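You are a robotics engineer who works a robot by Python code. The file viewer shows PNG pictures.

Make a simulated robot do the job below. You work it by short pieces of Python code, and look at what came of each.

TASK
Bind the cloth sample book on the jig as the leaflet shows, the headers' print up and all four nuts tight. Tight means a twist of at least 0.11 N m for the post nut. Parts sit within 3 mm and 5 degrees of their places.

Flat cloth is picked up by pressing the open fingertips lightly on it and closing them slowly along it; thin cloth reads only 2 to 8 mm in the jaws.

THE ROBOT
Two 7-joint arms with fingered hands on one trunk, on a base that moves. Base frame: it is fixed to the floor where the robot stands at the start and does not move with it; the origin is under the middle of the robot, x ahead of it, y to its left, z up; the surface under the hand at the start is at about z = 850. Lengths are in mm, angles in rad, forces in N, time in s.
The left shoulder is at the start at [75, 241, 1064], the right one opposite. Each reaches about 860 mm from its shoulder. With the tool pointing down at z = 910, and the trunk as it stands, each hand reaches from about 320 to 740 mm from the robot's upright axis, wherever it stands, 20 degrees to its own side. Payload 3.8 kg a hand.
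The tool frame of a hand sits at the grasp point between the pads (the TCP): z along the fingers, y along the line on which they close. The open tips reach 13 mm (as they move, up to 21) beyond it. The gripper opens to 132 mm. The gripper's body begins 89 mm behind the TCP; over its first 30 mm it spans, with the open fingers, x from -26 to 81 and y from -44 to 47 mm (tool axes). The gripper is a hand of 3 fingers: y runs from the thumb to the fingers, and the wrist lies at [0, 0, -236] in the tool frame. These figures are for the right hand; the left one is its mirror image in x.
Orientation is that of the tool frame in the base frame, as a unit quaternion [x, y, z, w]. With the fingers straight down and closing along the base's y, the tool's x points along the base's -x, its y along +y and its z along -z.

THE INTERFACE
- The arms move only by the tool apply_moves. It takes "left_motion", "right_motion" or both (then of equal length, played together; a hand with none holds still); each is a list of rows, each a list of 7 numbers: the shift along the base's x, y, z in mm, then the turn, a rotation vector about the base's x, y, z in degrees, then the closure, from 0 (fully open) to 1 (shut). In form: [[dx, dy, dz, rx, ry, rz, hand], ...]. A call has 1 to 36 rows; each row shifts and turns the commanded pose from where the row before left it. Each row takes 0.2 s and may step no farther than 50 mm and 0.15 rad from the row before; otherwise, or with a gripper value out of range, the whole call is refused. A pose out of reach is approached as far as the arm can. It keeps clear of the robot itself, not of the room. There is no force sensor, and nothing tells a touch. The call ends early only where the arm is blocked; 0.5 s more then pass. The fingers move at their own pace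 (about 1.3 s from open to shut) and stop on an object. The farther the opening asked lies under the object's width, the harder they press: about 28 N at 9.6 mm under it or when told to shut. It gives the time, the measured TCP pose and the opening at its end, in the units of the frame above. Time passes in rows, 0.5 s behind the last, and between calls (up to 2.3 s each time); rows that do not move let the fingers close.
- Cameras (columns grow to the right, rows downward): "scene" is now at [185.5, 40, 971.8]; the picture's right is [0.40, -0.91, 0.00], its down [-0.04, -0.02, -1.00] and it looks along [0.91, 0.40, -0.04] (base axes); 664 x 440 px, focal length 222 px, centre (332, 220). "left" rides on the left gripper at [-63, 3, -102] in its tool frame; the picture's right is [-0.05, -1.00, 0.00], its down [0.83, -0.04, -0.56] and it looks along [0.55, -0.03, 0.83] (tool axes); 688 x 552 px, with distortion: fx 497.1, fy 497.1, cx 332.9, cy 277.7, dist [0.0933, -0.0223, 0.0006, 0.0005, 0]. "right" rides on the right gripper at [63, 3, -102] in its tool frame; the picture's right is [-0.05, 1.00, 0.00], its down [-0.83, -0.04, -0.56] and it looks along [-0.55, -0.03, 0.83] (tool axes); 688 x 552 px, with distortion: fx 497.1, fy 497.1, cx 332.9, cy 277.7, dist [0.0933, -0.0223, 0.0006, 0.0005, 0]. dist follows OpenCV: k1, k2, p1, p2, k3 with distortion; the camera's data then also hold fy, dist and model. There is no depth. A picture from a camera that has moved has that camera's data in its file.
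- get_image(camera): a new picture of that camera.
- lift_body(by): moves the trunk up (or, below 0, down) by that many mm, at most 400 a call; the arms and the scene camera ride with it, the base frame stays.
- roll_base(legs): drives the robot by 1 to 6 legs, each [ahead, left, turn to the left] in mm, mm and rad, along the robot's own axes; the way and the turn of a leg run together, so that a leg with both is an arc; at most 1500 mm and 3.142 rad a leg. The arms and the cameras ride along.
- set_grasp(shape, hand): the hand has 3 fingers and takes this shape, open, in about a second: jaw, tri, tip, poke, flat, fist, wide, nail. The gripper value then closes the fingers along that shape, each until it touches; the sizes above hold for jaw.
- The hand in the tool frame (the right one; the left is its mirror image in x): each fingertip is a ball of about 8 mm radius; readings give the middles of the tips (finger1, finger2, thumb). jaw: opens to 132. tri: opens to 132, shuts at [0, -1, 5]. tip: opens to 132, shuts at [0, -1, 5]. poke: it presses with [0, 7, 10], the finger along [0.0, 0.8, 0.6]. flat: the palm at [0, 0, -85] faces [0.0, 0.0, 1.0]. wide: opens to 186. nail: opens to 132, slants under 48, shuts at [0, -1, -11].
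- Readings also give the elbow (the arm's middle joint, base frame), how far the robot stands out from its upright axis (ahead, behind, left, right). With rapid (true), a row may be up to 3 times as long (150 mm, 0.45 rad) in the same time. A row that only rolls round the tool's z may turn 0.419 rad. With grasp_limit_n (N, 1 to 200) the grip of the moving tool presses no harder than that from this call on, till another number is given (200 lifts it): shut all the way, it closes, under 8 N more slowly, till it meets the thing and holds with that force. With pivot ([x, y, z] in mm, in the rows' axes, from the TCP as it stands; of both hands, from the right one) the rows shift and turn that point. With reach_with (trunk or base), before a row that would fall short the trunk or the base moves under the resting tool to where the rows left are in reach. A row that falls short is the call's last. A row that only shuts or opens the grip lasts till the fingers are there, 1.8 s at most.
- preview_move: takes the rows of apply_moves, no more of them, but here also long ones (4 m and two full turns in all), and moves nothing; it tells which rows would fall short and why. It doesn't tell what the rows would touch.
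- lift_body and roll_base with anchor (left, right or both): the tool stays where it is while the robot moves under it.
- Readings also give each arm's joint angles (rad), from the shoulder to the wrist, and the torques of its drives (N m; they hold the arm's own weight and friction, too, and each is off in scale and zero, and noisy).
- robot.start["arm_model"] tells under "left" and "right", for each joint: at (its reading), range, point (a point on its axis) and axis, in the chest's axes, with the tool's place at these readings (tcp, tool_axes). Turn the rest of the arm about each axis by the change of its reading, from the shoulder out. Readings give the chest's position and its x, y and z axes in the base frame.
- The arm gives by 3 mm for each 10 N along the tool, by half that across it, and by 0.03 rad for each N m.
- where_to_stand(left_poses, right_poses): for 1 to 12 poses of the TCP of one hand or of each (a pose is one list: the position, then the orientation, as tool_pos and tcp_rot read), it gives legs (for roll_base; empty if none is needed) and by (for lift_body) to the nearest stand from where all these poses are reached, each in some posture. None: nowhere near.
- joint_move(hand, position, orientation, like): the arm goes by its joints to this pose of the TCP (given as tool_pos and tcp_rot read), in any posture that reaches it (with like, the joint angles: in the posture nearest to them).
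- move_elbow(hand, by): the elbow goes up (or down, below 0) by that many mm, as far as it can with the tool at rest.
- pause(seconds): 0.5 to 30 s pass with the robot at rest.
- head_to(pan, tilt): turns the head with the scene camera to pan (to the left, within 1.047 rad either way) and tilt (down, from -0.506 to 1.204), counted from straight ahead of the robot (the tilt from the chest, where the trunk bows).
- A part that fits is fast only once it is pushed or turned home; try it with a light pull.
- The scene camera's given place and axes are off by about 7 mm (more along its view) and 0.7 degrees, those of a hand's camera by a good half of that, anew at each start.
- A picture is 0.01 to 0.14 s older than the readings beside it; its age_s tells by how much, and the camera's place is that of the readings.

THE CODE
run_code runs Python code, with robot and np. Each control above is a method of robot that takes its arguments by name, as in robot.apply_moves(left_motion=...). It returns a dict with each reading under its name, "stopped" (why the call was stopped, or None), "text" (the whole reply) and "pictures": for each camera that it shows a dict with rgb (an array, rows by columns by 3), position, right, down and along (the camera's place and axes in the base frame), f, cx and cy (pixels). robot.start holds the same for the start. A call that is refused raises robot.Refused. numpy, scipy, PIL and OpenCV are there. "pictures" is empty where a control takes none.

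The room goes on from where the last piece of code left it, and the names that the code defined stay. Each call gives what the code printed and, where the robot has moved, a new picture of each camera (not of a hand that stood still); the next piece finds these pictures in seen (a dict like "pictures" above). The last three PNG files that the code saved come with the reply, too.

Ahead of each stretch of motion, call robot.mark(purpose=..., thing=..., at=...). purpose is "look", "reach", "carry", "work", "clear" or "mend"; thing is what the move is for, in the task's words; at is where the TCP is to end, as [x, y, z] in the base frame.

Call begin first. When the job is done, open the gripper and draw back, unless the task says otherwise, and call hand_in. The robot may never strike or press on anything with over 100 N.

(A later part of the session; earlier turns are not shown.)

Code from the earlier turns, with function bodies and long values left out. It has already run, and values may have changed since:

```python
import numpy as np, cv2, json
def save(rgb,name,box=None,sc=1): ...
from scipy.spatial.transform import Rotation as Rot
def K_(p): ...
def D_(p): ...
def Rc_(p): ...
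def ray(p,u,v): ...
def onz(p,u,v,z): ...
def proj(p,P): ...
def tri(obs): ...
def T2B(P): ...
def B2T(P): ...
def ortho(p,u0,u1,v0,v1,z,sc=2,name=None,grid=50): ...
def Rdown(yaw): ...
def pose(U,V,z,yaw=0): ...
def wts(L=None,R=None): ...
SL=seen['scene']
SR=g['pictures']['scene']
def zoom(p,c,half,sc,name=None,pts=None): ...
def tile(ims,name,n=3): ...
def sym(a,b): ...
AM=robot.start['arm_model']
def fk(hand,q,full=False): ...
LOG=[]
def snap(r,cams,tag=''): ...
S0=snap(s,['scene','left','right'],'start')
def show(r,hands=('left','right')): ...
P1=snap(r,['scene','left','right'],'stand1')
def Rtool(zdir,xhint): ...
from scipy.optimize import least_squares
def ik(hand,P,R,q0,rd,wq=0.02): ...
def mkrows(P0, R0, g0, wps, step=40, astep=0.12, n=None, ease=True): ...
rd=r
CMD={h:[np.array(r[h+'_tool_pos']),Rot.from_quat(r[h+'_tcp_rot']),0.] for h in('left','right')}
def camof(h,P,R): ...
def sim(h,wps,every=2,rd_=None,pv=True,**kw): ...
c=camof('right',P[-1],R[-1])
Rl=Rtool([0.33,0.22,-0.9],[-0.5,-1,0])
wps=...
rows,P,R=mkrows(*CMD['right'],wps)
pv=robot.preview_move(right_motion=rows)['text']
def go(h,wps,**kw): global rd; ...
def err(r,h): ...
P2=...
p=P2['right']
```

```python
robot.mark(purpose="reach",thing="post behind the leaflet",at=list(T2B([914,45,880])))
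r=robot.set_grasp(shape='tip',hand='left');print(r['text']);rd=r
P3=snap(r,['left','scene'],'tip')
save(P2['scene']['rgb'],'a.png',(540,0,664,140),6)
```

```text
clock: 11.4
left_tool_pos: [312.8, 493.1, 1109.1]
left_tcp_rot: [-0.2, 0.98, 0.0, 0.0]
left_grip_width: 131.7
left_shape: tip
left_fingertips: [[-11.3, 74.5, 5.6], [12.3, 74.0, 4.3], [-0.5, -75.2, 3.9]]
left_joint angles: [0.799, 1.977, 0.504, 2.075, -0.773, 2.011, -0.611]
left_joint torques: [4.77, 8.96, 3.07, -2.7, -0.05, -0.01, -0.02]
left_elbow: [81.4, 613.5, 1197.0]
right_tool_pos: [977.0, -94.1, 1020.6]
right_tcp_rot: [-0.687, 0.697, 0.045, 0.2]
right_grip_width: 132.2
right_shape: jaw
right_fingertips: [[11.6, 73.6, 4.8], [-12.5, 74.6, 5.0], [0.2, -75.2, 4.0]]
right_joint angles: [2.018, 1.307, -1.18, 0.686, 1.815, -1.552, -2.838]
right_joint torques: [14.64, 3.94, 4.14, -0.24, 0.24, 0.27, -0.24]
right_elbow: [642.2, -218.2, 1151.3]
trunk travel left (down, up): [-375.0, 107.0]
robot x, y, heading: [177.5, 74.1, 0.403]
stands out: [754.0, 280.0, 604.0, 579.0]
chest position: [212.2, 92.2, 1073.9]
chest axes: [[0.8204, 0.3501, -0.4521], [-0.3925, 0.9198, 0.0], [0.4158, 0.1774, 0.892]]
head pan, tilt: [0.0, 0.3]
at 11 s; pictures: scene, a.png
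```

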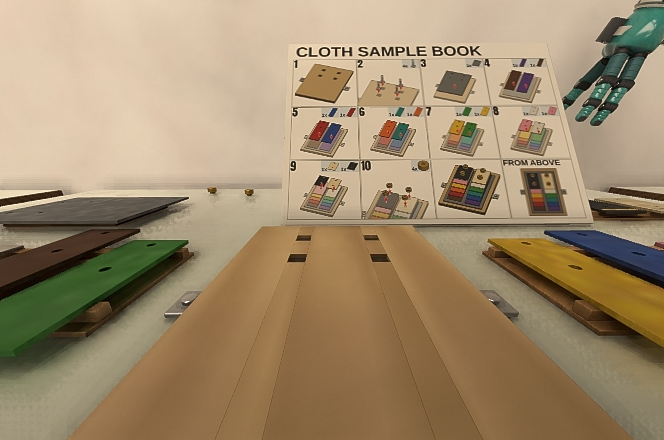

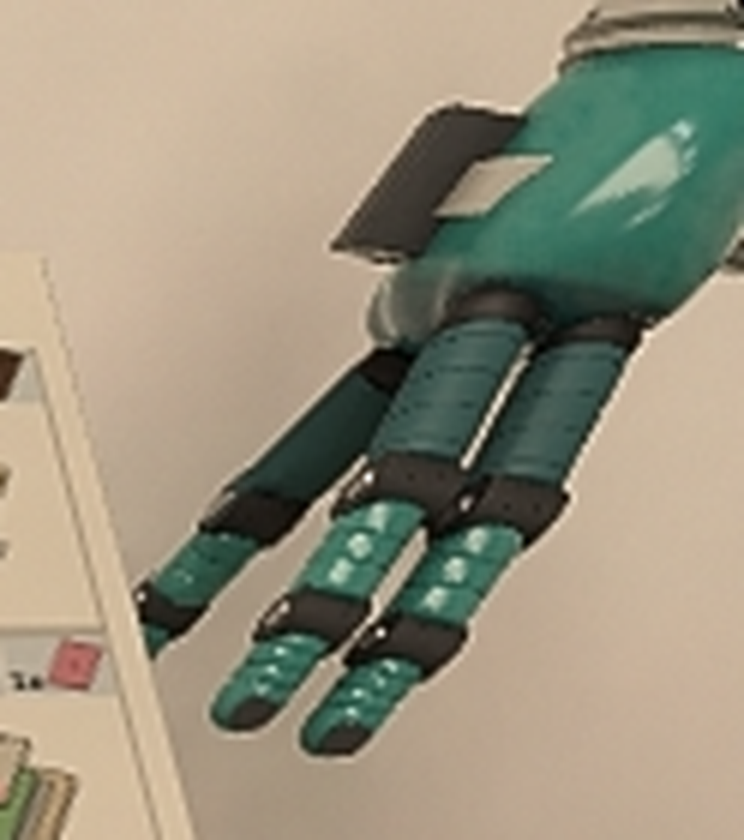

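```python
def Rhp(h,head,elev,camtop=True):
    # head: heading (deg, bench frame), elev: degrees below horizontal
    a,e=np.radians(head),np.radians(elev)
    hd=np.array([np.cos(a),np.sin(a),0]);z=hd*np.cos(e)+np.array([0,0,-np.sin(e)])
    up=hd*np.sin(e)+np.array([0,0,np.cos(e)])   # side ahead/above
    cam=up if camtop else -up
    return Rtool(z,cam if h=='right' else -cam)
LF=[]
for t in np.linspace(0,1,40):
    for V in np.linspace(-352,72,55): LF.append([657+t*175,V,852+t*270])
for V in(-17,-266):
    for t in np.linspace(0,1,25):
        for w in np.linspace(0,1,12):
            A=np.array([843,V,852]);B=np.array([657+t*140,V,852+t*216]);LF.append(list(A+(B-A)*w))
LF=np.array(LF)
def segd(X,a,b):
    t=np.clip((X-a)@(b-a)/max((b-a)@(b-a),1e-9),0,1);return np.linalg.norm(X-a-t[:,None]*(b-a),axis=1).min()
def caps(h,P,R,pts,w=40):
    sg=1 if h=='right' else -1
    W=lambda v:B2T(P+R.apply(v))
    c=[('upper',pts[1],pts[3],60),('fore',pts[3],pts[5],50),('wrist',pts[5],W([0,0,-125]),48),('cam',W([sg*60,0,-100]),W([sg*65,0,-125]),28)]
    for x,y in((12,1),(-12,1),(0,-1)):
        c.append(('fing',W([x,y*32,-90]),W([x,y*(w/2+24),-35]),13));c.append(('tip',W([x,y*(w/2+24),-35]),W([x,y*(w/2+8),10]),9))
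    return c
def clear(h,P,R,pts,w=40):
    o=[]
    for n,a,b,rad in caps(h,P,R,pts,w):
        o.append((segd(LF,a,b)-rad,n+'-leaf'));o.append((1030-max(a[0],b[0])-rad,n+'-wall'))
        if n!='tip': o.append((min(a[2],b[2])-rad-850,n+'-table'))
    o.sort();return [(round(d),n) for d,n in o[:2]]
def sim(h,wps,every=2,rd_=None,pv=True,start=None,q0=None,w=40,**kw):
    rd_=rd_ or rd
    rows,P,R=mkrows(*(start or CMD[h]),wps,**kw);q=np.array(rd_[h+'_joint angles'] if q0 is None else q0)
    for i in range(len(P)):
        q,e,ea,pts=ik(h,P[i],R[i],q,rd_)
        if i%every==0 or i==len(P)-1: print(i,B2T(P[i]).round(),q.round(2),round(e,1),round(ea,1),'elb',pts[3].round(),'wr',pts[5].round(),clear(h,P[i],R[i],pts,w))
    if pv and start is None: print(robot.preview_move(**{h+'_motion':rows[:36]})['text'])
    return rows,P,R,q
def zdir(R): return B2T(R.apply([0,0,1]))
RB=Rhp('left',-55,38)
gB=np.array([914,45,884.]);gA=np.array([947,-35,884.])
wl=[((700,260,1020),Rhp('left',-35,58),0.5),(gB-110*zdir(RB),RB,0.72)]
_,P,R,q=sim('left',wl+[(gB,RB,0.72)],3)
for hd in(-55,-65):
  for el in(30,38):
    RA=Rhp('left',hd,el);q1,e,ea,pts=ik('left',T2B(gA),RA,q,rd);print('A',hd,el,q1.round(2),round(e,1),pts[3].round(),pts[5].round(),clear('left',T2B(gA),RA,pts))
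for hd in(-10,-25,-40,-60,-85,-115):
    RA=Rhp('left',hd,38);X=T2B([588,-37,900]);q1,e,ea,pts=ik('left',X,RA,q,rd);print('sock',hd,q1.round(2),round(e,1),pts[3].round(),pts[5].round(),clear('left',X,RA,pts))
```

```text
0 [ 483.  329. 1109.] [ 0.86  1.98  0.44  2.08 -0.77  2.01 -0.61] 0.0 0.0 elb [ 317.  530. 1201.] wr [ 483.  328. 1346.] [(154, 'upper-table'), (281, 'fing-table')]
3 [ 562.  315. 1077.] [ 0.75  1.99  0.38  2.08 -0.98  1.7  -0.94] 0.0 0.0 elb [ 321.  530. 1200.] wr [ 519.  334. 1309.] [(153, 'upper-table'), (244, 'fing-table')]
6 [ 652.  282. 1040.] [ 0.46  2.11  0.37  2.05 -1.06  1.18 -1.3 ] 0.0 0.0 elb [ 329.  512. 1228.] wr [ 567.  333. 1254.] [(153, 'upper-table'), (202, 'fing-table')]
9 [ 740.  235. 1005.] [-0.03  2.3   0.55  1.88 -0.9   0.69 -1.7 ] 0.0 0.0 elb [ 379.  474. 1252.] wr [ 633.  327. 1195.] [(131, 'tip-leaf'), (144, 'fing-leaf')]
12 [826. 159. 974.] [-0.59  2.5   0.95  1.57 -0.58  0.49 -2.16] 0.0 0.0 elb [ 464.  428. 1218.] wr [ 716.  291. 1136.] [(67, 'fing-leaf'), (71, 'tip-leaf')]
15 [890.  82. 923.] [-1.15  2.57  1.54  1.49 -1.02  0.37 -2.04] 40.6 5.8 elb [ 497.  430. 1128.] wr [ 733.  258. 1062.] [(55, 'cam-leaf'), (65, 'wrist-leaf')]
17 [914.  45. 884.] [-1.15  2.57  1.46  1.57 -1.15  0.23 -1.91] 87.4 8.2 elb [ 497.  431. 1125.] wr [ 717.  250. 1034.] [(33, 'fing-table'), (43, 'fing-table')]
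left hand would fall short: row 14, 15, 16, 17 (row 14: joint 2 at its end (1 is at the shoulder); short by 26.0 mm and 0.035 rad; another posture of the arm reaches the last pose; with reach_with the robot looks for a place from which the rows are in reach)
left fingertips at the last pose, as now bent (base frame): [[869.0, 460.0, 890.0], [856.0, 468.0, 871.0], [784.0, 338.0, 882.0]]
A -55 30 [-1.15  2.57  1.47  1.65 -1.51  0.09 -1.52] 157.0 [ 497.  430. 1126.] [ 701.  233. 1031.] [(28, 'fing-table'), (31, 'wrist-leaf')]
A -55 38 [-1.15  2.57  1.49  1.65 -1.5   0.18 -1.54] 159.0 [ 497.  430. 1126.] [ 702.  230. 1040.] [(25, 'wrist-leaf'), (33, 'fing-table')]
A -65 30 [-1.15  2.57  1.47  1.62 -0.72  0.13 -2.39] 159.1 [ 497.  431. 1126.] [ 707.  239. 1033.] [(28, 'fing-table'), (38, 'fing-table')]
A -65 38 [-1.15  2.57  1.49  1.62 -1.05  0.2  -2.08] 160.9 [ 497.  430. 1126.] [ 708.  236. 1041.] [(33, 'fing-table'), (36, 'wrist-leaf')]
sock -10 [-1.04  2.57  1.57  2.51 -2.44  1.06  0.23] 69.9 [ 497.  423. 1151.] [ 465.  136. 1073.] [(49, 'fing-table'), (59, 'fing-table')]
sock -25 [-1.11  2.57  1.57  2.51 -2.56  0.98  0.08] 51.6 [ 497.  427. 1138.] [ 466.  140. 1059.] [(49, 'fing-table'), (55, 'tip-leaf')]
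sock -40 [-1.15  2.57  1.57  2.5  -2.61  0.87 -0.09] 34.6 [ 497.  430. 1129.] [ 469.  143. 1049.] [(49, 'fing-table'), (51, 'tip-leaf')]
sock -60 [-1.15  2.57  1.56  2.4  -2.47  0.63 -0.44] 12.3 [ 497.  430. 1128.] [ 500.  142. 1045.] [(46, 'tip-leaf'), (49, 'fing-table')]
sock -85 [-1.15  2.57  1.56  2.16 -1.43  0.38 -1.74] 2.6 [ 497.  430. 1128.] [ 571.  152. 1045.] [(43, 'tip-leaf'), (43, 'fing-leaf')]
sock -115 [-1.15  2.57  1.56  1.96 -0.61  0.68 -2.86] 31.0 [ 497.  430. 1128.] [ 628.  173. 1048.] [(32, 'fing-leaf'), (36, 'tip-leaf')]
at 11 s; pictures: scene
```

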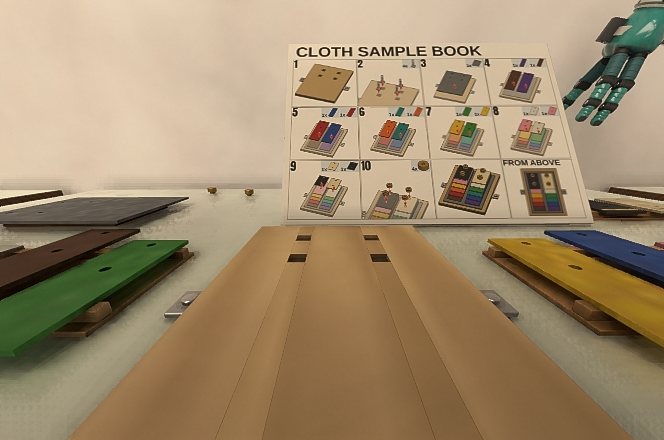

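```python
rng=np.random.default_rng(0)
def allik(h,X,R,rd_,n=30):
    rg=np.array(AM[h]['range']);out=[]
    for k in range(n):
        q0=rg[:,0]+(rg[:,1]-rg[:,0])*rng.uniform(.1,.9,7)
        q,e,ea,pts=ik(h,X,R,q0,rd_,0.003)
        if e<1 and ea<0.3: out.append((q,pts,np.minimum(q-rg[:,0],rg[:,1]-q).min()))
    out.sort(key=lambda o:-o[2]);return out
for nm,X,R in[('pre',T2B(gB-110*zdir(RB)),RB),('A',T2B(gA),Rhp('left',-58,36)),('sock-25',T2B([588,-37,890]),Rhp('left',-25,36)),('sock-85',T2B([588,-37,890]),Rhp('left',-85,36))]:
    print(nm)
    for q,pts,m in allik('left',X,R,rd,24)[:8]: print('  ',q.round(2),round(m,2),pts[3].round(),pts[5].round(),clear('left',X,R,pts))
```

```text
pre
   [ 1.49  1.08 -0.69  1.56 -1.55  0.96 -1.84] 0.95 [ 524.  440. 1021.] [ 757.  269. 1097.] [(60, 'cam-leaf'), (63, 'fing-leaf')]
   [ 1.52  1.11 -0.75  1.56 -1.51  0.92 -1.84] 0.95 [ 524.  443. 1032.] [ 757.  269. 1097.] [(60, 'cam-leaf'), (63, 'fing-leaf')]
   [ 1.7   1.21 -1.06  1.57 -1.33  0.75 -1.87] 0.94 [ 521.  451. 1078.] [ 757.  269. 1097.] [(60, 'cam-leaf'), (63, 'fing-leaf')]
   [ 1.76  1.23 -1.16  1.57  1.86 -0.71  1.25] 0.94 [ 520.  451. 1090.] [ 757.  269. 1097.] [(60, 'cam-leaf'), (63, 'fing-leaf')]
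   [ 1.76  1.23 -1.16  1.57 -1.28  0.71 -1.89] 0.94 [ 520.  451. 1091.] [ 757.  269. 1097.] [(60, 'cam-leaf'), (63, 'fing-leaf')]
   [ 1.82  1.24 -1.25  1.57 -1.22  0.66 -1.91] 0.94 [ 520.  450. 1103.] [ 757.  269. 1097.] [(60, 'cam-leaf'), (63, 'fing-leaf')]
   [ 1.91  1.26 -1.39  1.57 -1.14  0.61 -1.95] 0.94 [ 519.  448. 1120.] [ 757.  269. 1097.] [(60, 'cam-leaf'), (63, 'fing-leaf')]
   [ 1.94  1.26 -1.43  1.58 -1.11  0.59 -1.97] 0.94 [ 519.  447. 1125.] [ 757.  269. 1097.] [(60, 'cam-leaf'), (63, 'fing-leaf')]
A
   [ 1.83  0.66 -1.21  0.94  1.91 -0.66  1.  ] 0.91 [ 596.  291. 1041.] [ 846.  127. 1023.] [(32, 'fing-table'), (33, 'fore-leaf')]
   [ 1.78  0.64 -1.1   0.94  1.8  -0.71  1.03] 0.9 [ 594.  289. 1028.] [ 846.  127. 1023.] [(32, 'fing-table'), (33, 'fore-leaf')]
   [ 1.77  0.63 -1.07  0.94  1.77 -0.72  1.03] 0.9 [ 594.  289. 1025.] [ 846.  127. 1023.] [(32, 'fing-table'), (34, 'fore-leaf')]
   [ 1.73  0.6  -0.96  0.94  1.67 -0.77  1.04] 0.9 [ 592.  285. 1013.] [ 846.  127. 1023.] [(32, 'fing-table'), (34, 'fore-leaf')]
   [ 1.74  0.61 -0.99  0.94 -1.45  0.76 -2.1 ] 0.9 [ 593.  286. 1016.] [ 846.  127. 1023.] [(32, 'fing-table'), (34, 'fore-leaf')]
   [ 1.66  0.54 -0.73  0.93  1.47 -0.88  1.04] 0.9 [588. 275. 989.] [ 846.  127. 1023.] [(32, 'fing-table'), (33, 'fore-leaf')]
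   [ 1.76  0.62 -1.03  0.94 -1.41  0.74 -2.11] 0.9 [ 593.  288. 1021.] [ 846.  127. 1023.] [(32, 'fing-table'), (34, 'fore-leaf')]
   [ 1.8   0.65 -1.15  0.94 -1.29  0.68 -2.12] 0.88 [ 595.  290. 1034.] [ 846.  127. 1023.] [(32, 'fing-table'), (33, 'fore-leaf')]
sock-25
   [ 0.5  -0.38 -0.67  2.5  -0.53 -1.73  1.45] 0.02 [263.  93. 776.] [ 415.   44. 1029.] [(-134, 'upper-table'), (-124, 'fore-table')]
   [ 0.52 -0.36 -0.67  2.5  -0.52 -1.75  1.49] 0.02 [272. 100. 772.] [ 415.   44. 1029.] [(-138, 'upper-table'), (-128, 'fore-table')]
   [ 0.57 -0.3  -0.68  2.5  -0.49 -1.78  1.55] 0.01 [288. 113. 767.] [ 415.   44. 1029.] [(-143, 'upper-table'), (-133, 'fore-table')]
   [ 0.75 -0.1  -0.71  2.51 -0.37 -1.9   1.82] 0.0 [353. 163. 762.] [ 415.   44. 1029.] [(-148, 'upper-table'), (-138, 'fore-table')]
   [ 0.77 -0.08 -0.72  2.51 -0.35 -1.91  1.84] 0.0 [358. 167. 762.] [ 415.   44. 1029.] [(-148, 'upper-table'), (-138, 'fore-table')]
   [ 0.48 -0.4  -0.67  2.49 -0.54 -1.72  1.43] 0.0 [259.  89. 778.] [ 415.   44. 1029.] [(-132, 'upper-table'), (-122, 'fore-table')]
   [ 0.48 -0.4  -0.67  2.49 -0.54 -1.72  1.43] 0.0 [259.  89. 778.] [ 415.   44. 1029.] [(-132, 'upper-table'), (-122, 'fore-table')]
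   [ 0.48 -0.4  -0.67  2.49 -0.54 -1.72  1.43] 0.0 [259.  89. 778.] [ 415.   44. 1029.] [(-132, 'upper-table'), (-122, 'fore-table')]
sock-85
   [ 0.98  0.5  -0.3   2.27  1.21 -1.49  1.34] 0.24 [459. 337. 821.] [ 571.  153. 1029.] [(-89, 'upper-table'), (-79, 'fore-table')]
   [ 0.98  0.5  -0.31  2.27  1.21 -1.49  1.34] 0.24 [460. 338. 822.] [ 571.  153. 1029.] [(-88, 'upper-table'), (-78, 'fore-table')]
   [ 1.01  0.61 -0.38  2.27  1.25 -1.37  1.38] 0.24 [470. 364. 842.] [ 571.  153. 1029.] [(-68, 'upper-table'), (-58, 'fore-table')]
   [ 1.09  0.77 -0.51  2.28  1.31 -1.19  1.44] 0.24 [484. 399. 881.] [ 571.  153. 1029.] [(-29, 'upper-table'), (-19, 'fore-table')]
   [ 1.13  0.82 -0.56  2.28 -1.82  1.13 -1.69] 0.23 [490. 409. 897.] [ 571.  154. 1029.] [(-13, 'upper-table'), (-3, 'fore-table')]
   [ 1.15  0.85 -0.59  2.28  1.33 -1.09  1.47] 0.23 [492. 415. 906.] [ 571.  153. 1029.] [(-4, 'upper-table'), (6, 'fore-table')]
   [ 1.22  0.94 -0.7   2.28  1.36 -0.97  1.5 ] 0.23 [500. 429. 937.] [ 571.  153. 1029.] [(27, 'upper-table'), (37, 'fore-table')]
   [ 1.29  1.   -0.78  2.29 -1.77  0.89 -1.62] 0.23 [506. 437. 959.] [ 571.  154. 1029.] [(37, 'fing-leaf'), (38, 'tip-leaf')]
at 11 s; pictures: none, as the robot has not moved
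```

```python
def fake(U,V=0,head=0):
    d=dict(rd);b=B2T(list(rd['robot x, y, heading'][:2])+[0]);c=B2T(rd['chest position'])-b
    Rz=Rot.from_rotvec([0,0,head]).as_matrix()
    d['chest position']=T2B(Rz@c+[U,V,0]);d['chest axes']=(Rz@np.array(rd['chest axes']).T).T;return d
qL=np.array([1.82,1.24,-1.25,1.57,1.92,-0.66,1.23])
R1=Rhp('left',-35,55);X1=T2B([690,320,1050])
q1,e,ea,pts=ik('left',X1,R1,qL,rd);print(q1.round(2),pts[3].round())
RS=Rhp('left',-90,38)
_,P,R,q=sim('left',[(gB-110*zdir(RB),RB,.7),(gB,RB,.7),(gB-120*zdir(RB)+[0,30,20],RB,.7),((700,190,960),Rhp('left',-70,38),.7),((588,-37,920),RS,.7)],3,start=[X1,R1,0],q0=q1)
for U in(60,110):
  f=fake(U);print('base',U)
  for h,sg in(('left',1),('right',-1)):
    for X,yw in[((540,-35*sg,900),0),((540,35*sg,900),0),((520,180*sg,875),0),((520,485*sg,875),0),((730,385,875),90),((715,-490,875),0),((385,303,885),0),((368,-370,885),0)]:
        if abs(X[1])>100 and X[1]*sg<0: continue
        R=Rhp(h,yw,90,False);q,e,ea,pts=ik(h,T2B(X),R,np.array([2.2,1.2,-.9,1.8,2,-1.9,-.8]),f);print(h,X,q.round(2),round(e,1),round(ea,1),pts[3].round())
```

```text
[ 1.94  1.95 -1.11  2.03  1.99 -1.14  1.56] [ 324.  540. 1178.]
0 [ 690.  320. 1050.] [ 1.94  1.95 -1.11  2.03  1.99 -1.14  1.56] 0.0 0.0 elb [ 324.  540. 1178.] wr [ 579.  398. 1244.] [(170, 'upper-table'), (209, 'fing-table')]
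3 [ 748.  258. 1031.] [ 1.91  1.74 -1.14  1.95  1.91 -1.    1.56] 0.0 0.0 elb [ 391.  527. 1164.] wr [ 634.  358. 1213.] [(154, 'tip-leaf'), (169, 'upper-table')]
6 [809. 186. 996.] [ 1.85  1.49 -1.17  1.8   1.85 -0.84  1.47] 0.0 0.0 elb [ 462.  496. 1136.] wr [ 697.  313. 1161.] [(88, 'tip-leaf'), (90, 'fing-leaf')]
9 [864. 117. 952.] [ 1.77  1.23 -1.16  1.58  1.87 -0.71  1.25] 0.0 0.0 elb [ 520.  452. 1092.] wr [ 757.  269. 1098.] [(60, 'cam-leaf'), (63, 'fing-leaf')]
12 [913.  46. 885.] [ 1.76  0.94 -1.22  1.29  1.8  -0.63  1.2 ] 0.0 0.0 elb [ 568.  379. 1051.] wr [ 806.  199. 1031.] [(35, 'fing-table'), (44, 'fing-table')]
15 [891. 105. 943.] [ 1.77  1.13 -1.16  1.43  1.88 -0.72  1.18] 0.0 0.0 elb [ 539.  428. 1081.] wr [ 784.  257. 1088.] [(66, 'cam-leaf'), (79, 'fing-leaf')]
18 [832. 165. 976.] [ 1.7   1.38 -1.07  1.64  2.04 -0.79  1.07] 0.0 0.0 elb [ 484.  485. 1101.] wr [ 734.  323. 1122.] [(83, 'fing-leaf'), (85, 'tip-leaf')]
21 [722. 188. 964.] [ 1.51  1.67 -0.99  1.96  2.28 -0.74  0.83] 0.0 0.0 elb [ 405.  531. 1122.] wr [ 651.  361. 1109.] [(92, 'tip-leaf'), (106, 'tip-leaf')]
24 [657. 169. 950.] [ 1.44  1.75 -0.97  2.13  2.37 -0.71  0.69] 0.0 0.0 elb [ 381.  538. 1132.] wr [ 611.  349. 1096.] [(85, 'tip-leaf'), (97, 'tip-leaf')]
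27 [609.  79. 935.] [ 1.56  1.56 -1.05  2.29  2.08 -0.64  1.  ] 0.0 0.0 elb [ 433.  519. 1107.] wr [ 588.  264. 1080.] [(45, 'tip-leaf'), (53, 'tip-leaf')]
30 [588. -37. 920.] [ 1.73  1.18 -1.19  2.25  1.69 -0.64  1.4 ] 0.0 0.0 elb [ 528.  442. 1077.] wr [ 588.  149. 1065.] [(52, 'fing-leaf'), (54, 'tip-leaf')]
base 60
left (540, -35, 900) [ 2.06  0.6  -1.24  1.57  1.65 -1.65 -0.14] 0.0 0.0 [ 469.  254. 1110.]
left (540, 35, 900) [ 1.99  0.8  -1.2   1.74  1.66 -1.66 -0.18] 0.0 0.0 [ 459.  321. 1106.]
left (520, 180, 875) [ 1.8   1.22 -1.14  2.02  1.65 -1.61 -0.35] 0.0 0.0 [ 391.  449. 1099.]
left (520, 485, 875) [ 1.68  1.84 -1.31  1.72  1.81 -1.41 -1.28] 0.0 0.0 [ 229.  542. 1152.]
left (730, 385, 875) [ 1.89  1.02 -1.25  0.71  1.6  -1.62  0.12] 0.0 0.0 [ 431.  391. 1097.]
left (385, 303, 885) [ 1.79  1.9  -1.23  2.51  1.8  -1.4  -0.53] 0.0 0.0 [ 212.  543. 1166.]
right (540, 35, 900) [ 2.06  0.6  -1.23  1.58  1.65 -1.65 -0.15] 0.0 0.0 [ 467. -254. 1110.]
right (540, -35, 900) [ 1.99  0.8  -1.2   1.74  1.66 -1.66 -0.19] 0.0 0.0 [ 455. -320. 1106.]
right (520, -180, 875) [ 1.8   1.23 -1.14  2.02  1.65 -1.61 -0.37] 0.0 0.0 [ 386. -447. 1099.]
right (520, -485, 875) [ 1.68  1.82 -1.3   1.7   1.8  -1.42 -1.3 ] 0.0 0.0 [ 228. -537. 1151.]
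right (715, -490, 875) [ 1.92  0.96 -1.3   0.23  1.6  -1.61 -1.88] 1.6 0.6 [ 437. -370. 1096.]
right (368, -370, 885) [ 1.86  2.14 -1.41  2.45  1.8  -1.36 -0.85] 0.0 0.0 [ 129. -540. 1178.]
base 110
left (540, -35, 900) [ 2.06  0.62 -1.23  1.76  1.67 -1.65  0.03] 0.0 0.0 [ 518.  262. 1111.]
left (540, 35, 900) [ 1.99  0.83 -1.19  1.93  1.68 -1.66 -0.02] 0.0 0.0 [ 506.  331. 1108.]
left (520, 180, 875) [ 1.78  1.29 -1.12  2.21  1.68 -1.59 -0.22] 0.0 0.0 [ 427.  464. 1103.]
left (520, 485, 875) [ 1.74  1.99 -1.41  1.9   1.82 -1.35 -1.26] 0.0 0.0 [ 233.  547. 1168.]
left (730, 385, 875) [ 1.81  1.24 -1.22  1.14  1.64 -1.6   0.32] 0.0 0.0 [ 439.  452. 1100.]
left (385, 303, 885) [ 0.52  2.57 -0.22  2.51  2.26 -0.81 -0.93] 11.4 3.8 [ 227.  429. 1324.]
right (540, 35, 900) [ 2.05  0.63 -1.22  1.77  1.67 -1.65  0.02] 0.0 0.0 [ 516. -262. 1111.]
right (540, -35, 900) [ 1.98  0.84 -1.18  1.93  1.68 -1.66 -0.03] 0.0 0.0 [ 502. -330. 1108.]
right (520, -180, 875) [ 1.78  1.29 -1.12  2.21  1.68 -1.59 -0.24] 0.0 0.0 [ 421. -462. 1104.]
right (520, -485, 875) [ 1.73  1.98 -1.41  1.88  1.82 -1.36 -1.28] 0.0 0.0 [ 232. -542. 1167.]
right (715, -490, 875) [ 1.76  1.31 -1.2   0.92  1.64 -1.6  -1.55] 0.0 0.0 [ 417. -467. 1100.]
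right (368, -370, 885) [ 0.87  2.57 -0.74  2.51  2.17 -0.85 -1.19] 6.3 2.1 [ 160. -445. 1312.]
at 11 s; pictures: none, as the robot has not moved
```

```python
R1=Rhp('left',-40,50);X1=T2B([730,290,1040])
q1,e,ea,pts=ik('left',X1,R1,q1,rd);print(q1.round(2),pts[3].round())
robot.mark(purpose="reach",thing="post behind the leaflet",at=list(T2B(gB)))
try:
    r=robot.joint_move(hand='left',position=list(map(float,X1)),orientation=list(map(float,R1.as_quat())),like=list(map(float,q1)))
    print(r['text']);rd=r;CMD['left']=[X1,R1,0.];err(r,'left');P4=snap(r,['left','scene'],'jm')
except robot.Refused as e: print('refused',e)
```

```text
[ 1.9   1.85 -1.14  1.96  1.98 -1.01  1.48] [ 359.  535. 1170.]
clock: 17.5
left_tool_pos: [555.2, 555.6, 1039.7]
left_tcp_rot: [0.137, 0.93, -0.049, 0.338]
left_grip_width: 131.7
left_shape: tip
left_fingertips: [[-11.3, 74.5, 5.6], [12.3, 74.0, 4.3], [-0.5, -75.2, 3.9]]
left_joint angles: [1.805, 1.841, -1.04, 1.958, 1.976, -1.018, 1.478]
left_joint torques: [8.28, 4.73, 5.11, -1.44, 0.0, 0.63, -0.02]
left_elbow: [117.3, 633.3, 1170.4]
right_tool_pos: [977.3, -93.9, 1019.3]
right_tcp_rot: [-0.687, 0.697, 0.045, 0.2]
right_grip_width: 132.2
right_shape: jaw
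right_fingertips: [[11.6, 73.6, 4.8], [-12.5, 74.6, 5.0], [0.2, -75.2, 4.0]]
right_joint angles: [2.009, 1.306, -1.182, 0.686, 1.819, -1.546, -2.84]
right_joint torques: [15.0, 4.1, 3.71, -0.1, 0.17, 0.19, -0.27]
right_elbow: [640.2, -217.8, 1151.8]
trunk travel left (down, up): [-375.0, 107.0]
robot x, y, heading: [177.5, 74.1, 0.403]
stands out: [755.0, 280.0, 609.0, 579.0]
chest position: [210.7, 91.2, 1074.3]
chest axes: [[0.8216, 0.3506, -0.4496], [-0.3925, 0.9198, 0.0001], [0.4135, 0.1764, 0.8933]]
head pan, tilt: [0.0, 0.3]
left at [ 730.1  289.7 1039.7] err [ 0.1 -0.3 -0.3] [ 0.11 -0.   -0.11] w 131.7 q [1.805, 1.841, -1.04, 1.958, 1.976, -1.018, 1.478] t 17.5
at 17 s; pictures: scene, left
```

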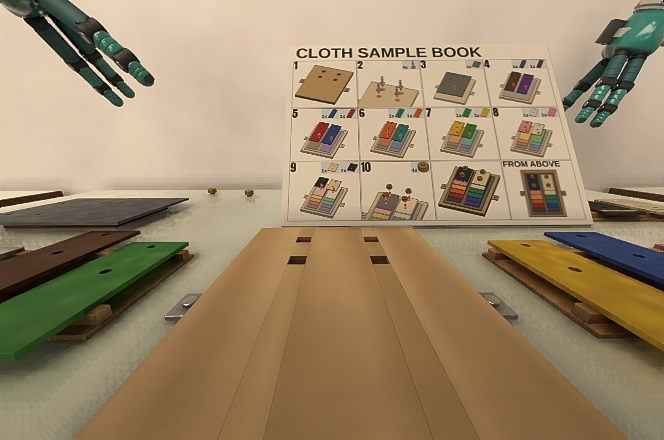

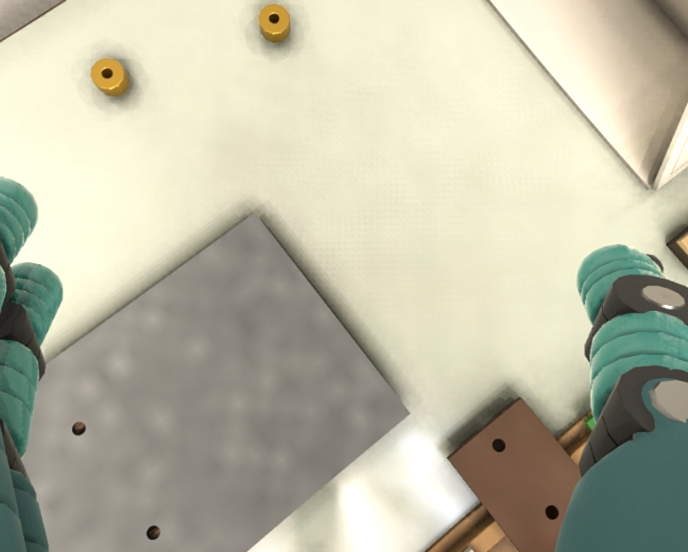

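```python
def go2(wl,wr,**kw):
    global rd
    extra={k:kw.pop(k) for k in list(kw) if k in('grasp_limit_n','reach_with')}
    n=max(len(mkrows(*CMD['left'],wl,**kw)[0]),len(mkrows(*CMD['right'],wr,**kw)[0]))
    A=mkrows(*CMD['left'],wl,n=n,**kw);B=mkrows(*CMD['right'],wr,n=n,**kw);assert len(A[0])==len(B[0])<=36
    pv=robot.preview_move(left_motion=A[0],right_motion=B[0])['text']
    if 'short' in pv: print(pv);raise RuntimeError('short')
    r=robot.apply_moves(left_motion=A[0],right_motion=B[0],**extra)
    if r['stopped'] or 'short' in r['text']: print('!!',r['text'].split('\n')[-3:],r['stopped'])
    CMD['left']=[A[1][-1],A[2][-1],A[0][-1][6]];CMD['right']=[B[1][-1],B[2][-1],B[0][-1][6]];rd=r
    err(r,'left');err(r,'right');return r
wl=[(gB-110*zdir(RB),RB,0.75)]
wr=[((740,-480,1050),Rtool([0.2,0.12,-0.92],[-1,-0.8,0]),0),((540,-400,1030),Rhp('right',0,85,False),0)]
sim('right',wr,3,pv=False,w=132)
r=go2(wl,wr);print(r['left_fingertips']);P5=snap(r,['left','right','scene'],'preB')
```

```text
0 [ 860. -475. 1020.] [ 2.01  1.3  -1.18  0.68  1.82 -1.55 -2.84] 0.0 0.0 elb [ 504. -453. 1153.] wr [ 781. -528. 1236.] [(68, 'fing-leaf'), (72, 'tip-leaf')]
3 [ 790. -480. 1044.] [ 2.03  1.53 -1.2   1.06  1.82 -1.63 -2.37] 0.0 0.0 elb [ 446. -496. 1167.] wr [ 727. -517. 1269.] [(64, 'tip-leaf'), (80, 'fing-leaf')]
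6 [ 697. -475. 1050.] [ 2.04  1.78 -1.2   1.47  1.86 -1.7  -1.86] 0.0 0.0 elb [ 374. -528. 1176.] wr [ 652. -496. 1281.] [(95, 'tip-leaf'), (113, 'tip-leaf')]
9 [ 595. -432. 1041.] [ 2.05  2.   -1.17  1.93  1.95 -1.74 -1.28] 0.0 0.0 elb [ 302. -542. 1179.] wr [ 565. -437. 1276.] [(142, 'tip-leaf'), (160, 'tip-leaf')]
11 [ 540. -400. 1030.] [ 2.07  2.09 -1.14  2.15  2.02 -1.75 -0.97] 0.0 0.0 elb [ 272. -543. 1179.] wr [ 519. -400. 1265.] [(170, 'tip-leaf'), (173, 'upper-table')]
left at [865.5 115.  952.3] err [ 1.2 -1.   0.6] [ 0.22 -0.06 -0.04] w 32.0 q [1.745, 1.22, -1.138, 1.562, 1.85, -0.719, 1.25] t 20.1
right at [ 537.3 -398.4 1031. ] err [-2.7  1.6  1. ] [-0.08  0.1   0.07] w 132.2 q [2.1, 2.091, -1.171, 2.159, 2.021, -1.756, -0.958] t 20.1
[[-11.9, 21.2, 4.3], [11.2, 21.9, 4.3], [0.7, -21.3, 1.8]]
at 20 s; pictures: scene, right, left
```

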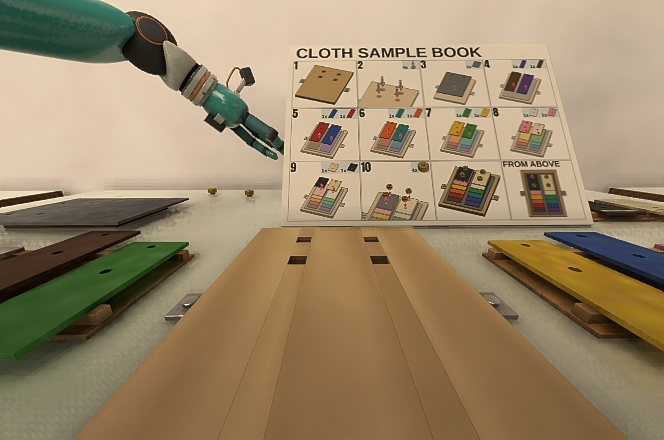

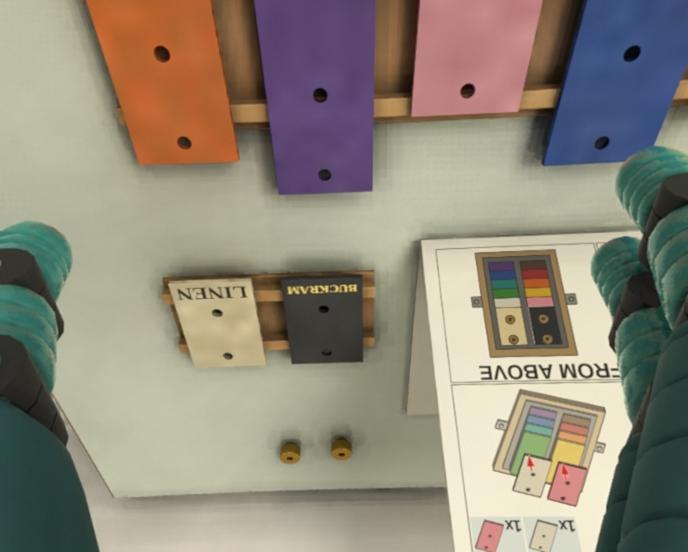

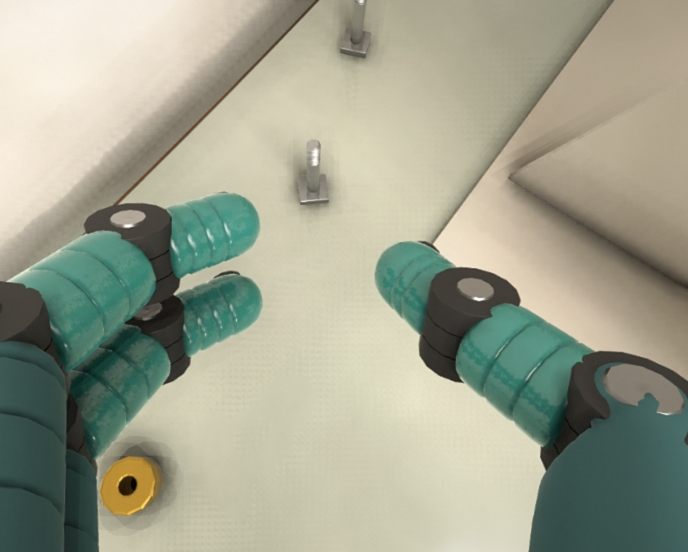

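```python
p=P5['left']
tile([zoom(p,(313,172),42,8),zoom(p,(355,35),42,8),zoom(p,(235,228),42,8),zoom(p,(408,272),42,8)],'a.png',2)
p=P5['right']
tile([zoom(p,(162,53),16,10),zoom(p,(184,143),16,10),zoom(p,(324,174),16,10),zoom(p,(467,91),16,10),zoom(P4['left'],(79,428),16,10),zoom(P4['left'],(498,445),16,10),zoom(P1['right'],(202,34),16,10),zoom(P1['right'],(308,98),16,10)],'b.png',4)
zoom(P5['scene'],(215,100),(80,70),8,'c.png');
```

```text
at 20 s; pictures: a.png, b.png, c.png
```

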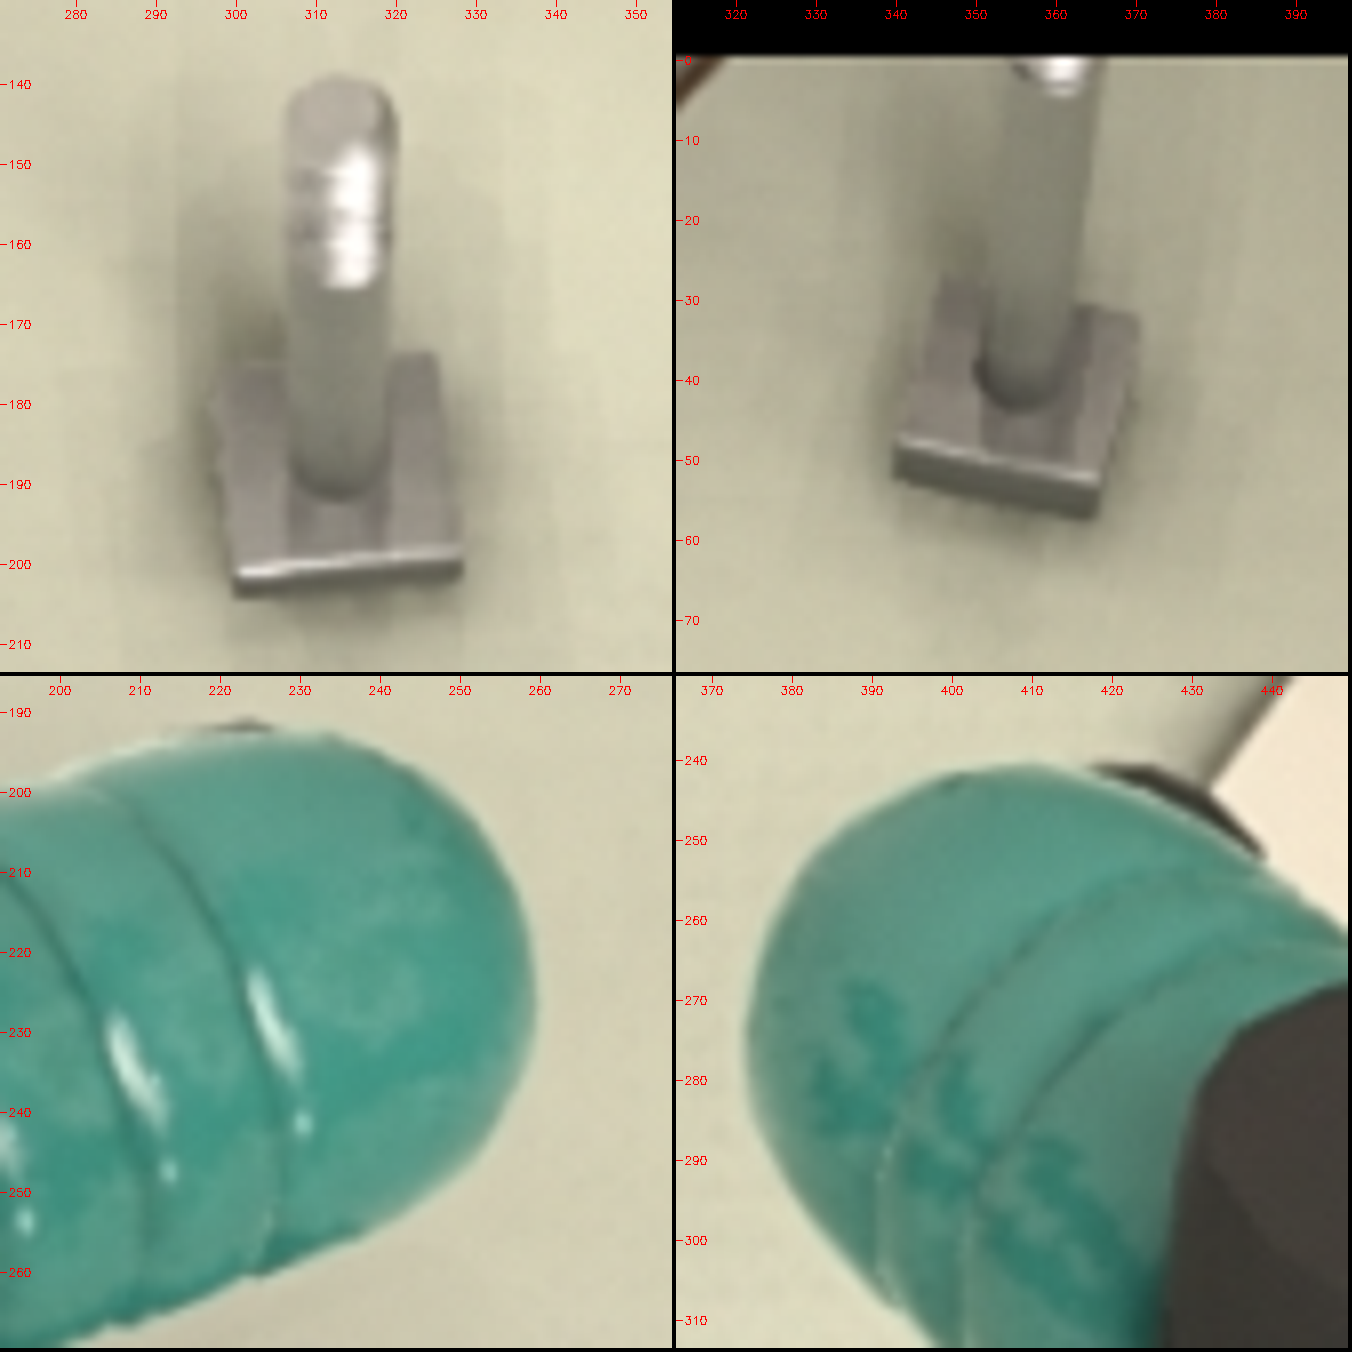

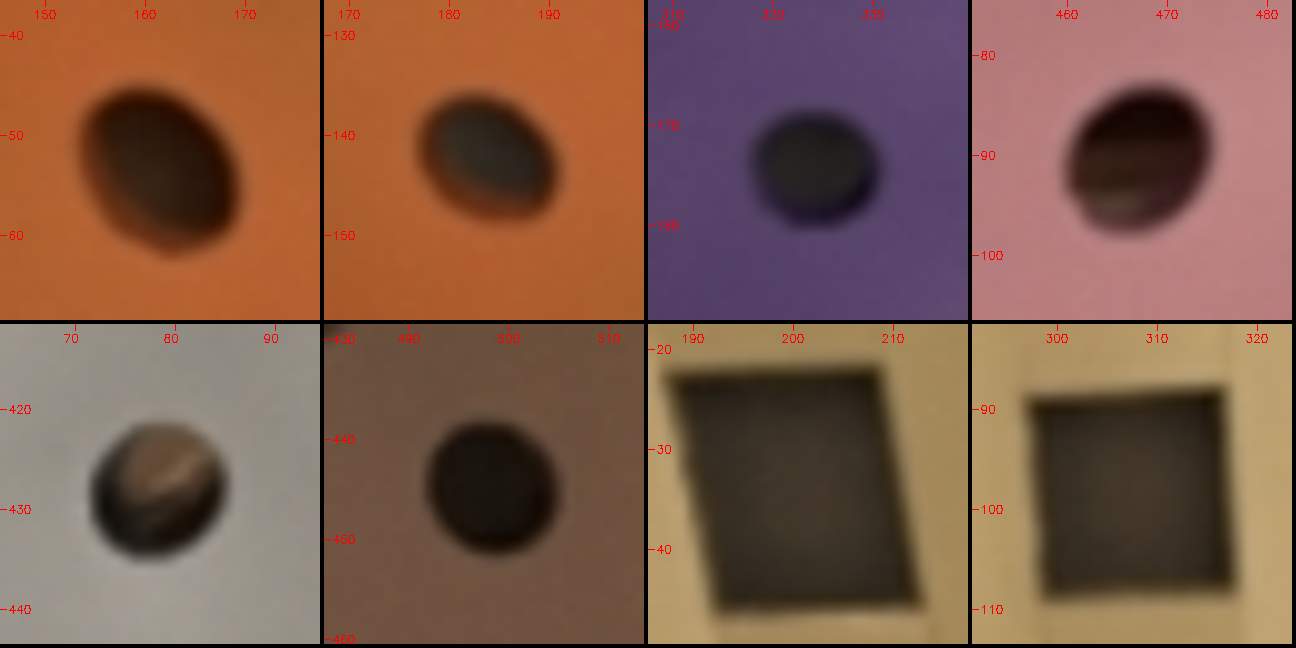

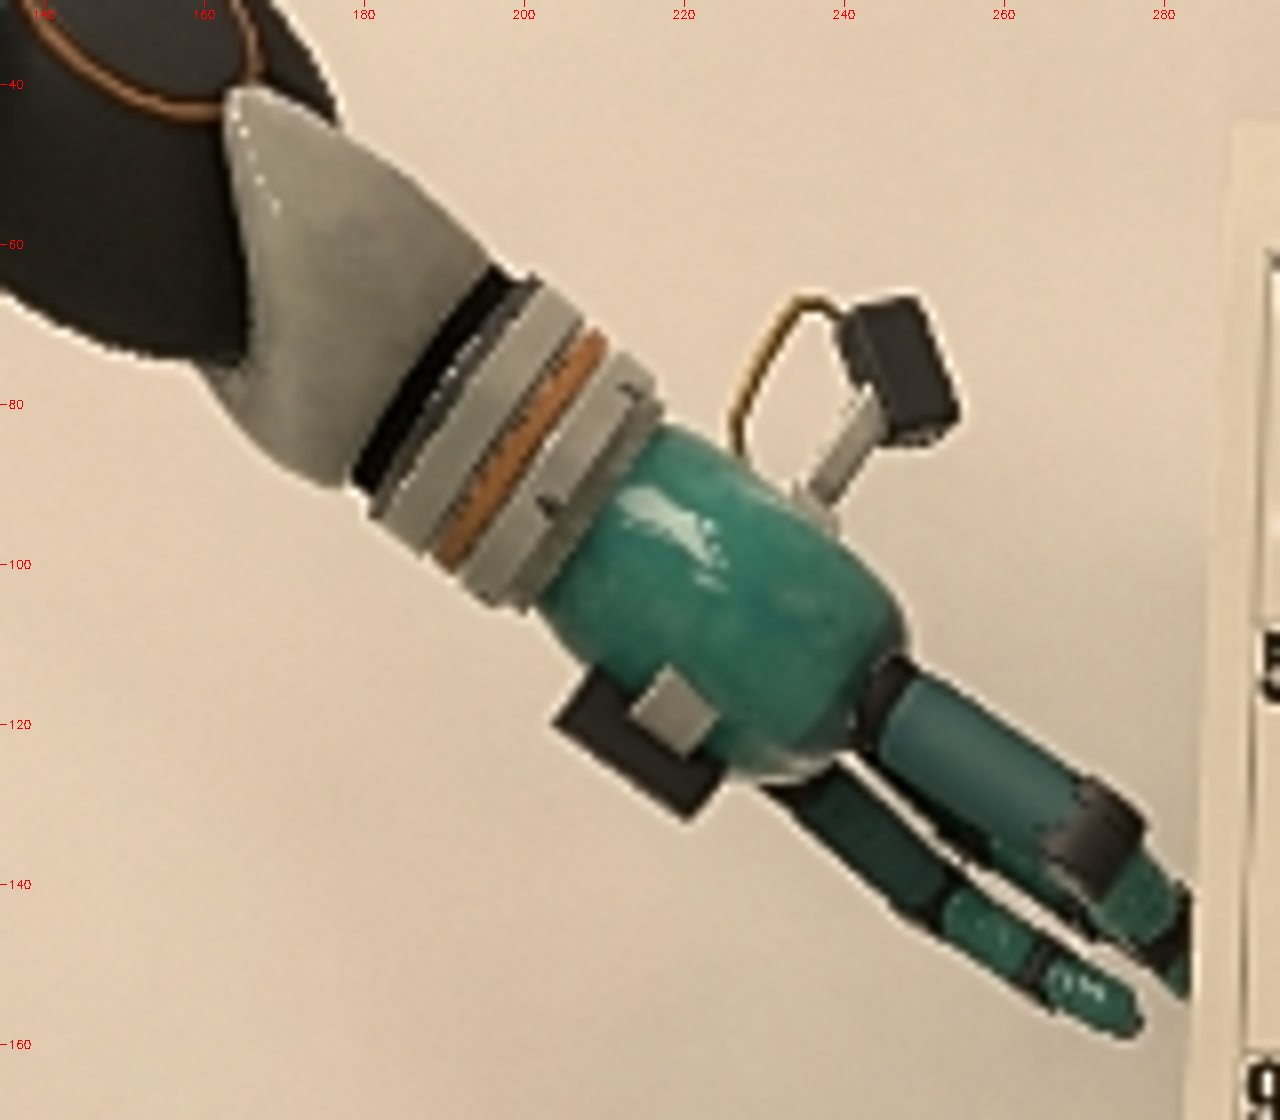

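```python
from scipy.ndimage import map_coordinates
CAL={c:np.zeros(6) for c in('scene','left','right')}
def cal(p,x=None,d=None):
    x=CAL[p['cam']] if x is None else x
    if d is not None: x=x+d
    R=Rc_(p);U,_,Vt=np.linalg.svd(R);R=U@Vt
    q=dict(p);q['position']=p['position']+R@x[:3];R=R@Rot.from_rotvec(np.radians(x[3:])).as_matrix()
    q['right'],q['down'],q['along']=R.T;return q
def samp(p,P):
    uv=proj(p,T2B(P.reshape(-1,3)));im=p['rgb'].astype(float)
    H,W=im.shape[:2];ok=(uv[:,0]>=0)&(uv[:,0]<=W-1)&(uv[:,1]>=0)&(uv[:,1]<=H-1)
    o=np.stack([map_coordinates(im[...,k],[uv[:,1],uv[:,0]],order=1,mode='nearest') for k in range(3)],1)
    return o.reshape(P.shape),ok.reshape(P.shape[:-1])
def fitcirc(p,X,r=3.5,search=7,sq=False):
    # p calibrated picture; X bench coords; returns centre on the plane z, radius, rms
    X=np.array(X,float)
    if search>0:
        g=np.arange(-search-r-3,search+r+3,.4);A,B=np.meshgrid(g,g,indexing='ij')
        c,ok=samp(p,np.stack([X[0]+A,X[1]+B,0*A+X[2]],-1))
        if ok.mean()<0.6: return None
        G=np.log(c.mean(-1)+8).astype(np.float32);k=np.arange(-r-2.4,r+2.41,.4);a,b=np.meshgrid(k,k);rr=np.maximum(abs(a),abs(b)) if sq else np.hypot(a,b)
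        ker=((rr>r+.5)&(rr<r+2.2))/((rr>r+.5)&(rr<r+2.2)).sum()-(rr<r-.3)/(rr<r-.3).sum()
        S=cv2.filter2D(G,-1,ker.astype(np.float32));S[np.hypot(A,B)>search]=-9
        i=np.unravel_index(S.argmax(),S.shape);X[:2]+=[A[i],B[i]]
        if S[i]<0.15: return None
    for it in range(3):
        an=np.linspace(0,2*np.pi,48,endpoint=False)+.03;d=np.stack([np.cos(an),np.sin(an)],1)
        if sq:
            d=d/np.abs(d).max(1)[:,None];d=d[np.abs(d).min(1)<0.7]
        t=np.arange(r-2.0,r+2.5,.05)
        c,ok=samp(p,np.concatenate([X[:2]+t[None,:,None]*d[:,None,:],np.full((len(d),len(t),1),X[2])],-1))
        if not ok.all(): return None
        g=c.mean(-1);out=g[:,-12:].mean(1);pts=[]
        for j in range(len(d)):
            df=out[j]-g[j];m=df[:int(2.3/.05)].max()
            if m<5: continue
            k=np.where(df>m*.5)[0].max()
            if k>=len(t)-1: continue
            pts.append(X[:2]+d[j]*(t[k]+.05*(df[k]-m*.5)/(df[k]-df[k+1])))
        pts=np.array(pts)
        if len(pts)<15: return None
        f=(lambda x:np.abs(pts-x[:2]).max(1)-x[2]) if sq else (lambda x:np.linalg.norm(pts-x[:2],axis=1)-x[2])
        o=least_squares(f,[X[0],X[1],r],loss='soft_l1',f_scale=.15);X[:2]=o.x[:2]
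    return X,o.x[2],np.sqrt(np.mean(f(o.x)**2))
FE={'sFL':[588,33,866],'sNL':[543,33,866],'sFR':[588,-37,866],'sNR':[543,-37,866]}
for n,U,V in[('yellow',568.5,-179),('blue',590,-255),('pink',557.5,-331.5),('purple',600.5,-408),('orange',578,-484.5),('black',750,-415),('cream',750,-491),('green',568.5,179),('brown',600.5,255),('white',557.5,331),('red',590,408),('teal',578,484)]:
    FE[n+'F']=[U,V,866];FE[n+'N']=[U-45,V,866]
for n,uv in[('boardA',(79,428)),('boardB',(153,533))]: FE[n]=list(B2T(onz(P4['left'],*uv,866)))
FE['nutR1']=[897,-457,865];FE['nutR2']=[893,-408,865];FE['nutL1']=[891,195,865];FE['nutL2']=[920,295,865]
SL['cam']=SR['cam']='scene'
for q in(SL,SR): q['id']=len(LOG);q['tag']='pan';LOG.append(q)
OBS={}
def detect(p,names=None,search=7,verbose=True):
    q=cal(p);o=[]
    for n in(names or FE):
        X=FE[n];sq=n[0]=='s';r=7.3 if sq else (3.1 if n[:3]=='nut' else 3.5)
        if p['cam']=='scene' and not sq: continue
        f=fitcirc(q,X,r,search,sq)
        if f is None or f[2]>0.3 or abs(f[1]-r)>0.6: continue
        OBS[(p['id'],n)]=(proj(q,T2B(f[0]))[0],0.3);o.append('%s(%.1f,%.1f r%.2f e%.2f)'%(n,f[0][0],f[0][1],f[1],f[2]))
    if verbose: print(p['id'],p['cam'],p['tag'],' '.join(o))
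for p in[S0['right'],P1['right'],P2['right'],P5['right'],P1['left'],P4['left'],P5['left'],P1['scene'],P5['scene']]: detect(p,search=11)
Rl_=Rot.from_quat(rd['left_tcp_rot']);Pl_=np.array(rd['left_tool_pos'])
for uv in[(203.5,119.5),(220.5,132),(250,66)]:
    d=Rl_.inv().apply(ray(P5['scene'],*uv));o=Rl_.inv().apply(P5['scene']['position']-Pl_)
    print([(o+d*(y-o[1])/d[1]).round() for y in(-20,0)])
```

```text
2 right start sFL(588.2,32.2 r7.17 e0.06) sNL(543.8,32.6 r7.19 e0.05) sFR(588.0,-36.9 r7.15 e0.07) sNR(543.5,-36.5 r7.20 e0.07) yellowF(568.5,-179.1 r3.43 e0.05) yellowN(523.7,-178.6 r3.41 e0.07) blueF(590.2,-255.3 r3.65 e0.10) blueN(545.3,-255.0 r3.50 e0.11) pinkF(557.5,-331.4 r3.48 e0.08) pinkN(512.6,-330.8 r3.42 e0.06) purpleF(600.6,-408.1 r3.54 e0.08) purpleN(555.5,-407.8 r3.59 e0.09) orangeF(578.3,-484.4 r3.36 e0.05) orangeN(533.3,-484.2 r3.43 e0.06) blackN(705.3,-414.4 r3.40 e0.09) creamF(750.1,-491.3 r3.47 e0.12) creamN(705.2,-491.2 r3.56 e0.13)
5 right stand1 sFL(590.3,34.3 r7.23 e0.09) sNL(545.7,34.6 r7.26 e0.07) sFR(590.0,-35.3 r7.24 e0.04) sNR(545.3,-34.9 r7.27 e0.06) greenF(571.1,176.7 r3.58 e0.05) brownF(604.4,251.7 r3.58 e0.03) brownN(559.7,252.0 r3.53 e0.07) nutL1(886.5,195.0 r2.71 e0.14) nutL2(916.8,295.6 r2.68 e0.13)
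6 right look nutR1(897.7,-456.8 r3.09 e0.06) nutR2(894.2,-408.4 r2.99 e0.05)
13 right preB blueF(592.4,-255.5 r3.60 e0.03) blueN(548.0,-254.9 r3.56 e0.04) pinkF(559.7,-330.3 r3.55 e0.06) purpleF(602.0,-406.0 r3.66 e0.06) purpleN(557.4,-405.5 r3.61 e0.05) orangeF(579.4,-481.3 r3.61 e0.08) orangeN(534.8,-480.8 r3.60 e0.06) blackF(750.2,-413.7 r3.76 e0.08) blackN(706.0,-413.1 r3.49 e0.05) creamF(750.0,-489.1 r3.56 e0.08) creamN(705.5,-488.7 r3.59 e0.06) nutR1(892.3,-456.7 r2.70 e0.13) nutR2(888.7,-408.0 r2.66 e0.08)
4 left stand1 
10 left jm brownF(605.9,259.8 r3.61 e0.05) brownN(561.5,259.7 r3.61 e0.06) boardA(758.8,437.8 r3.53 e0.05) boardB(689.1,437.5 r3.50 e0.03) nutL2(918.3,306.9 r3.06 e0.09)
12 left preB nutL1(888.2,202.9 r3.16 e0.05)
3 scene stand1 sFL(584.2,25.8 r6.88 e0.10) sNL(541.8,25.9 r6.80 e0.09) sNR(542.5,-38.3 r6.87 e0.11)
14 scene preB sFL(584.7,25.7 r6.70 e0.13) sNL(542.4,25.8 r6.82 e0.08)
[array([  42.,  -20., -124.]), array([  39.,    0., -123.])]
[array([ 42., -20., -95.]), array([ 39.,   0., -93.])]
[array([ -80.,  -20., -114.]), array([ -88.,    0., -113.])]
at 20 s; pictures: none, as the robot has not moved
```

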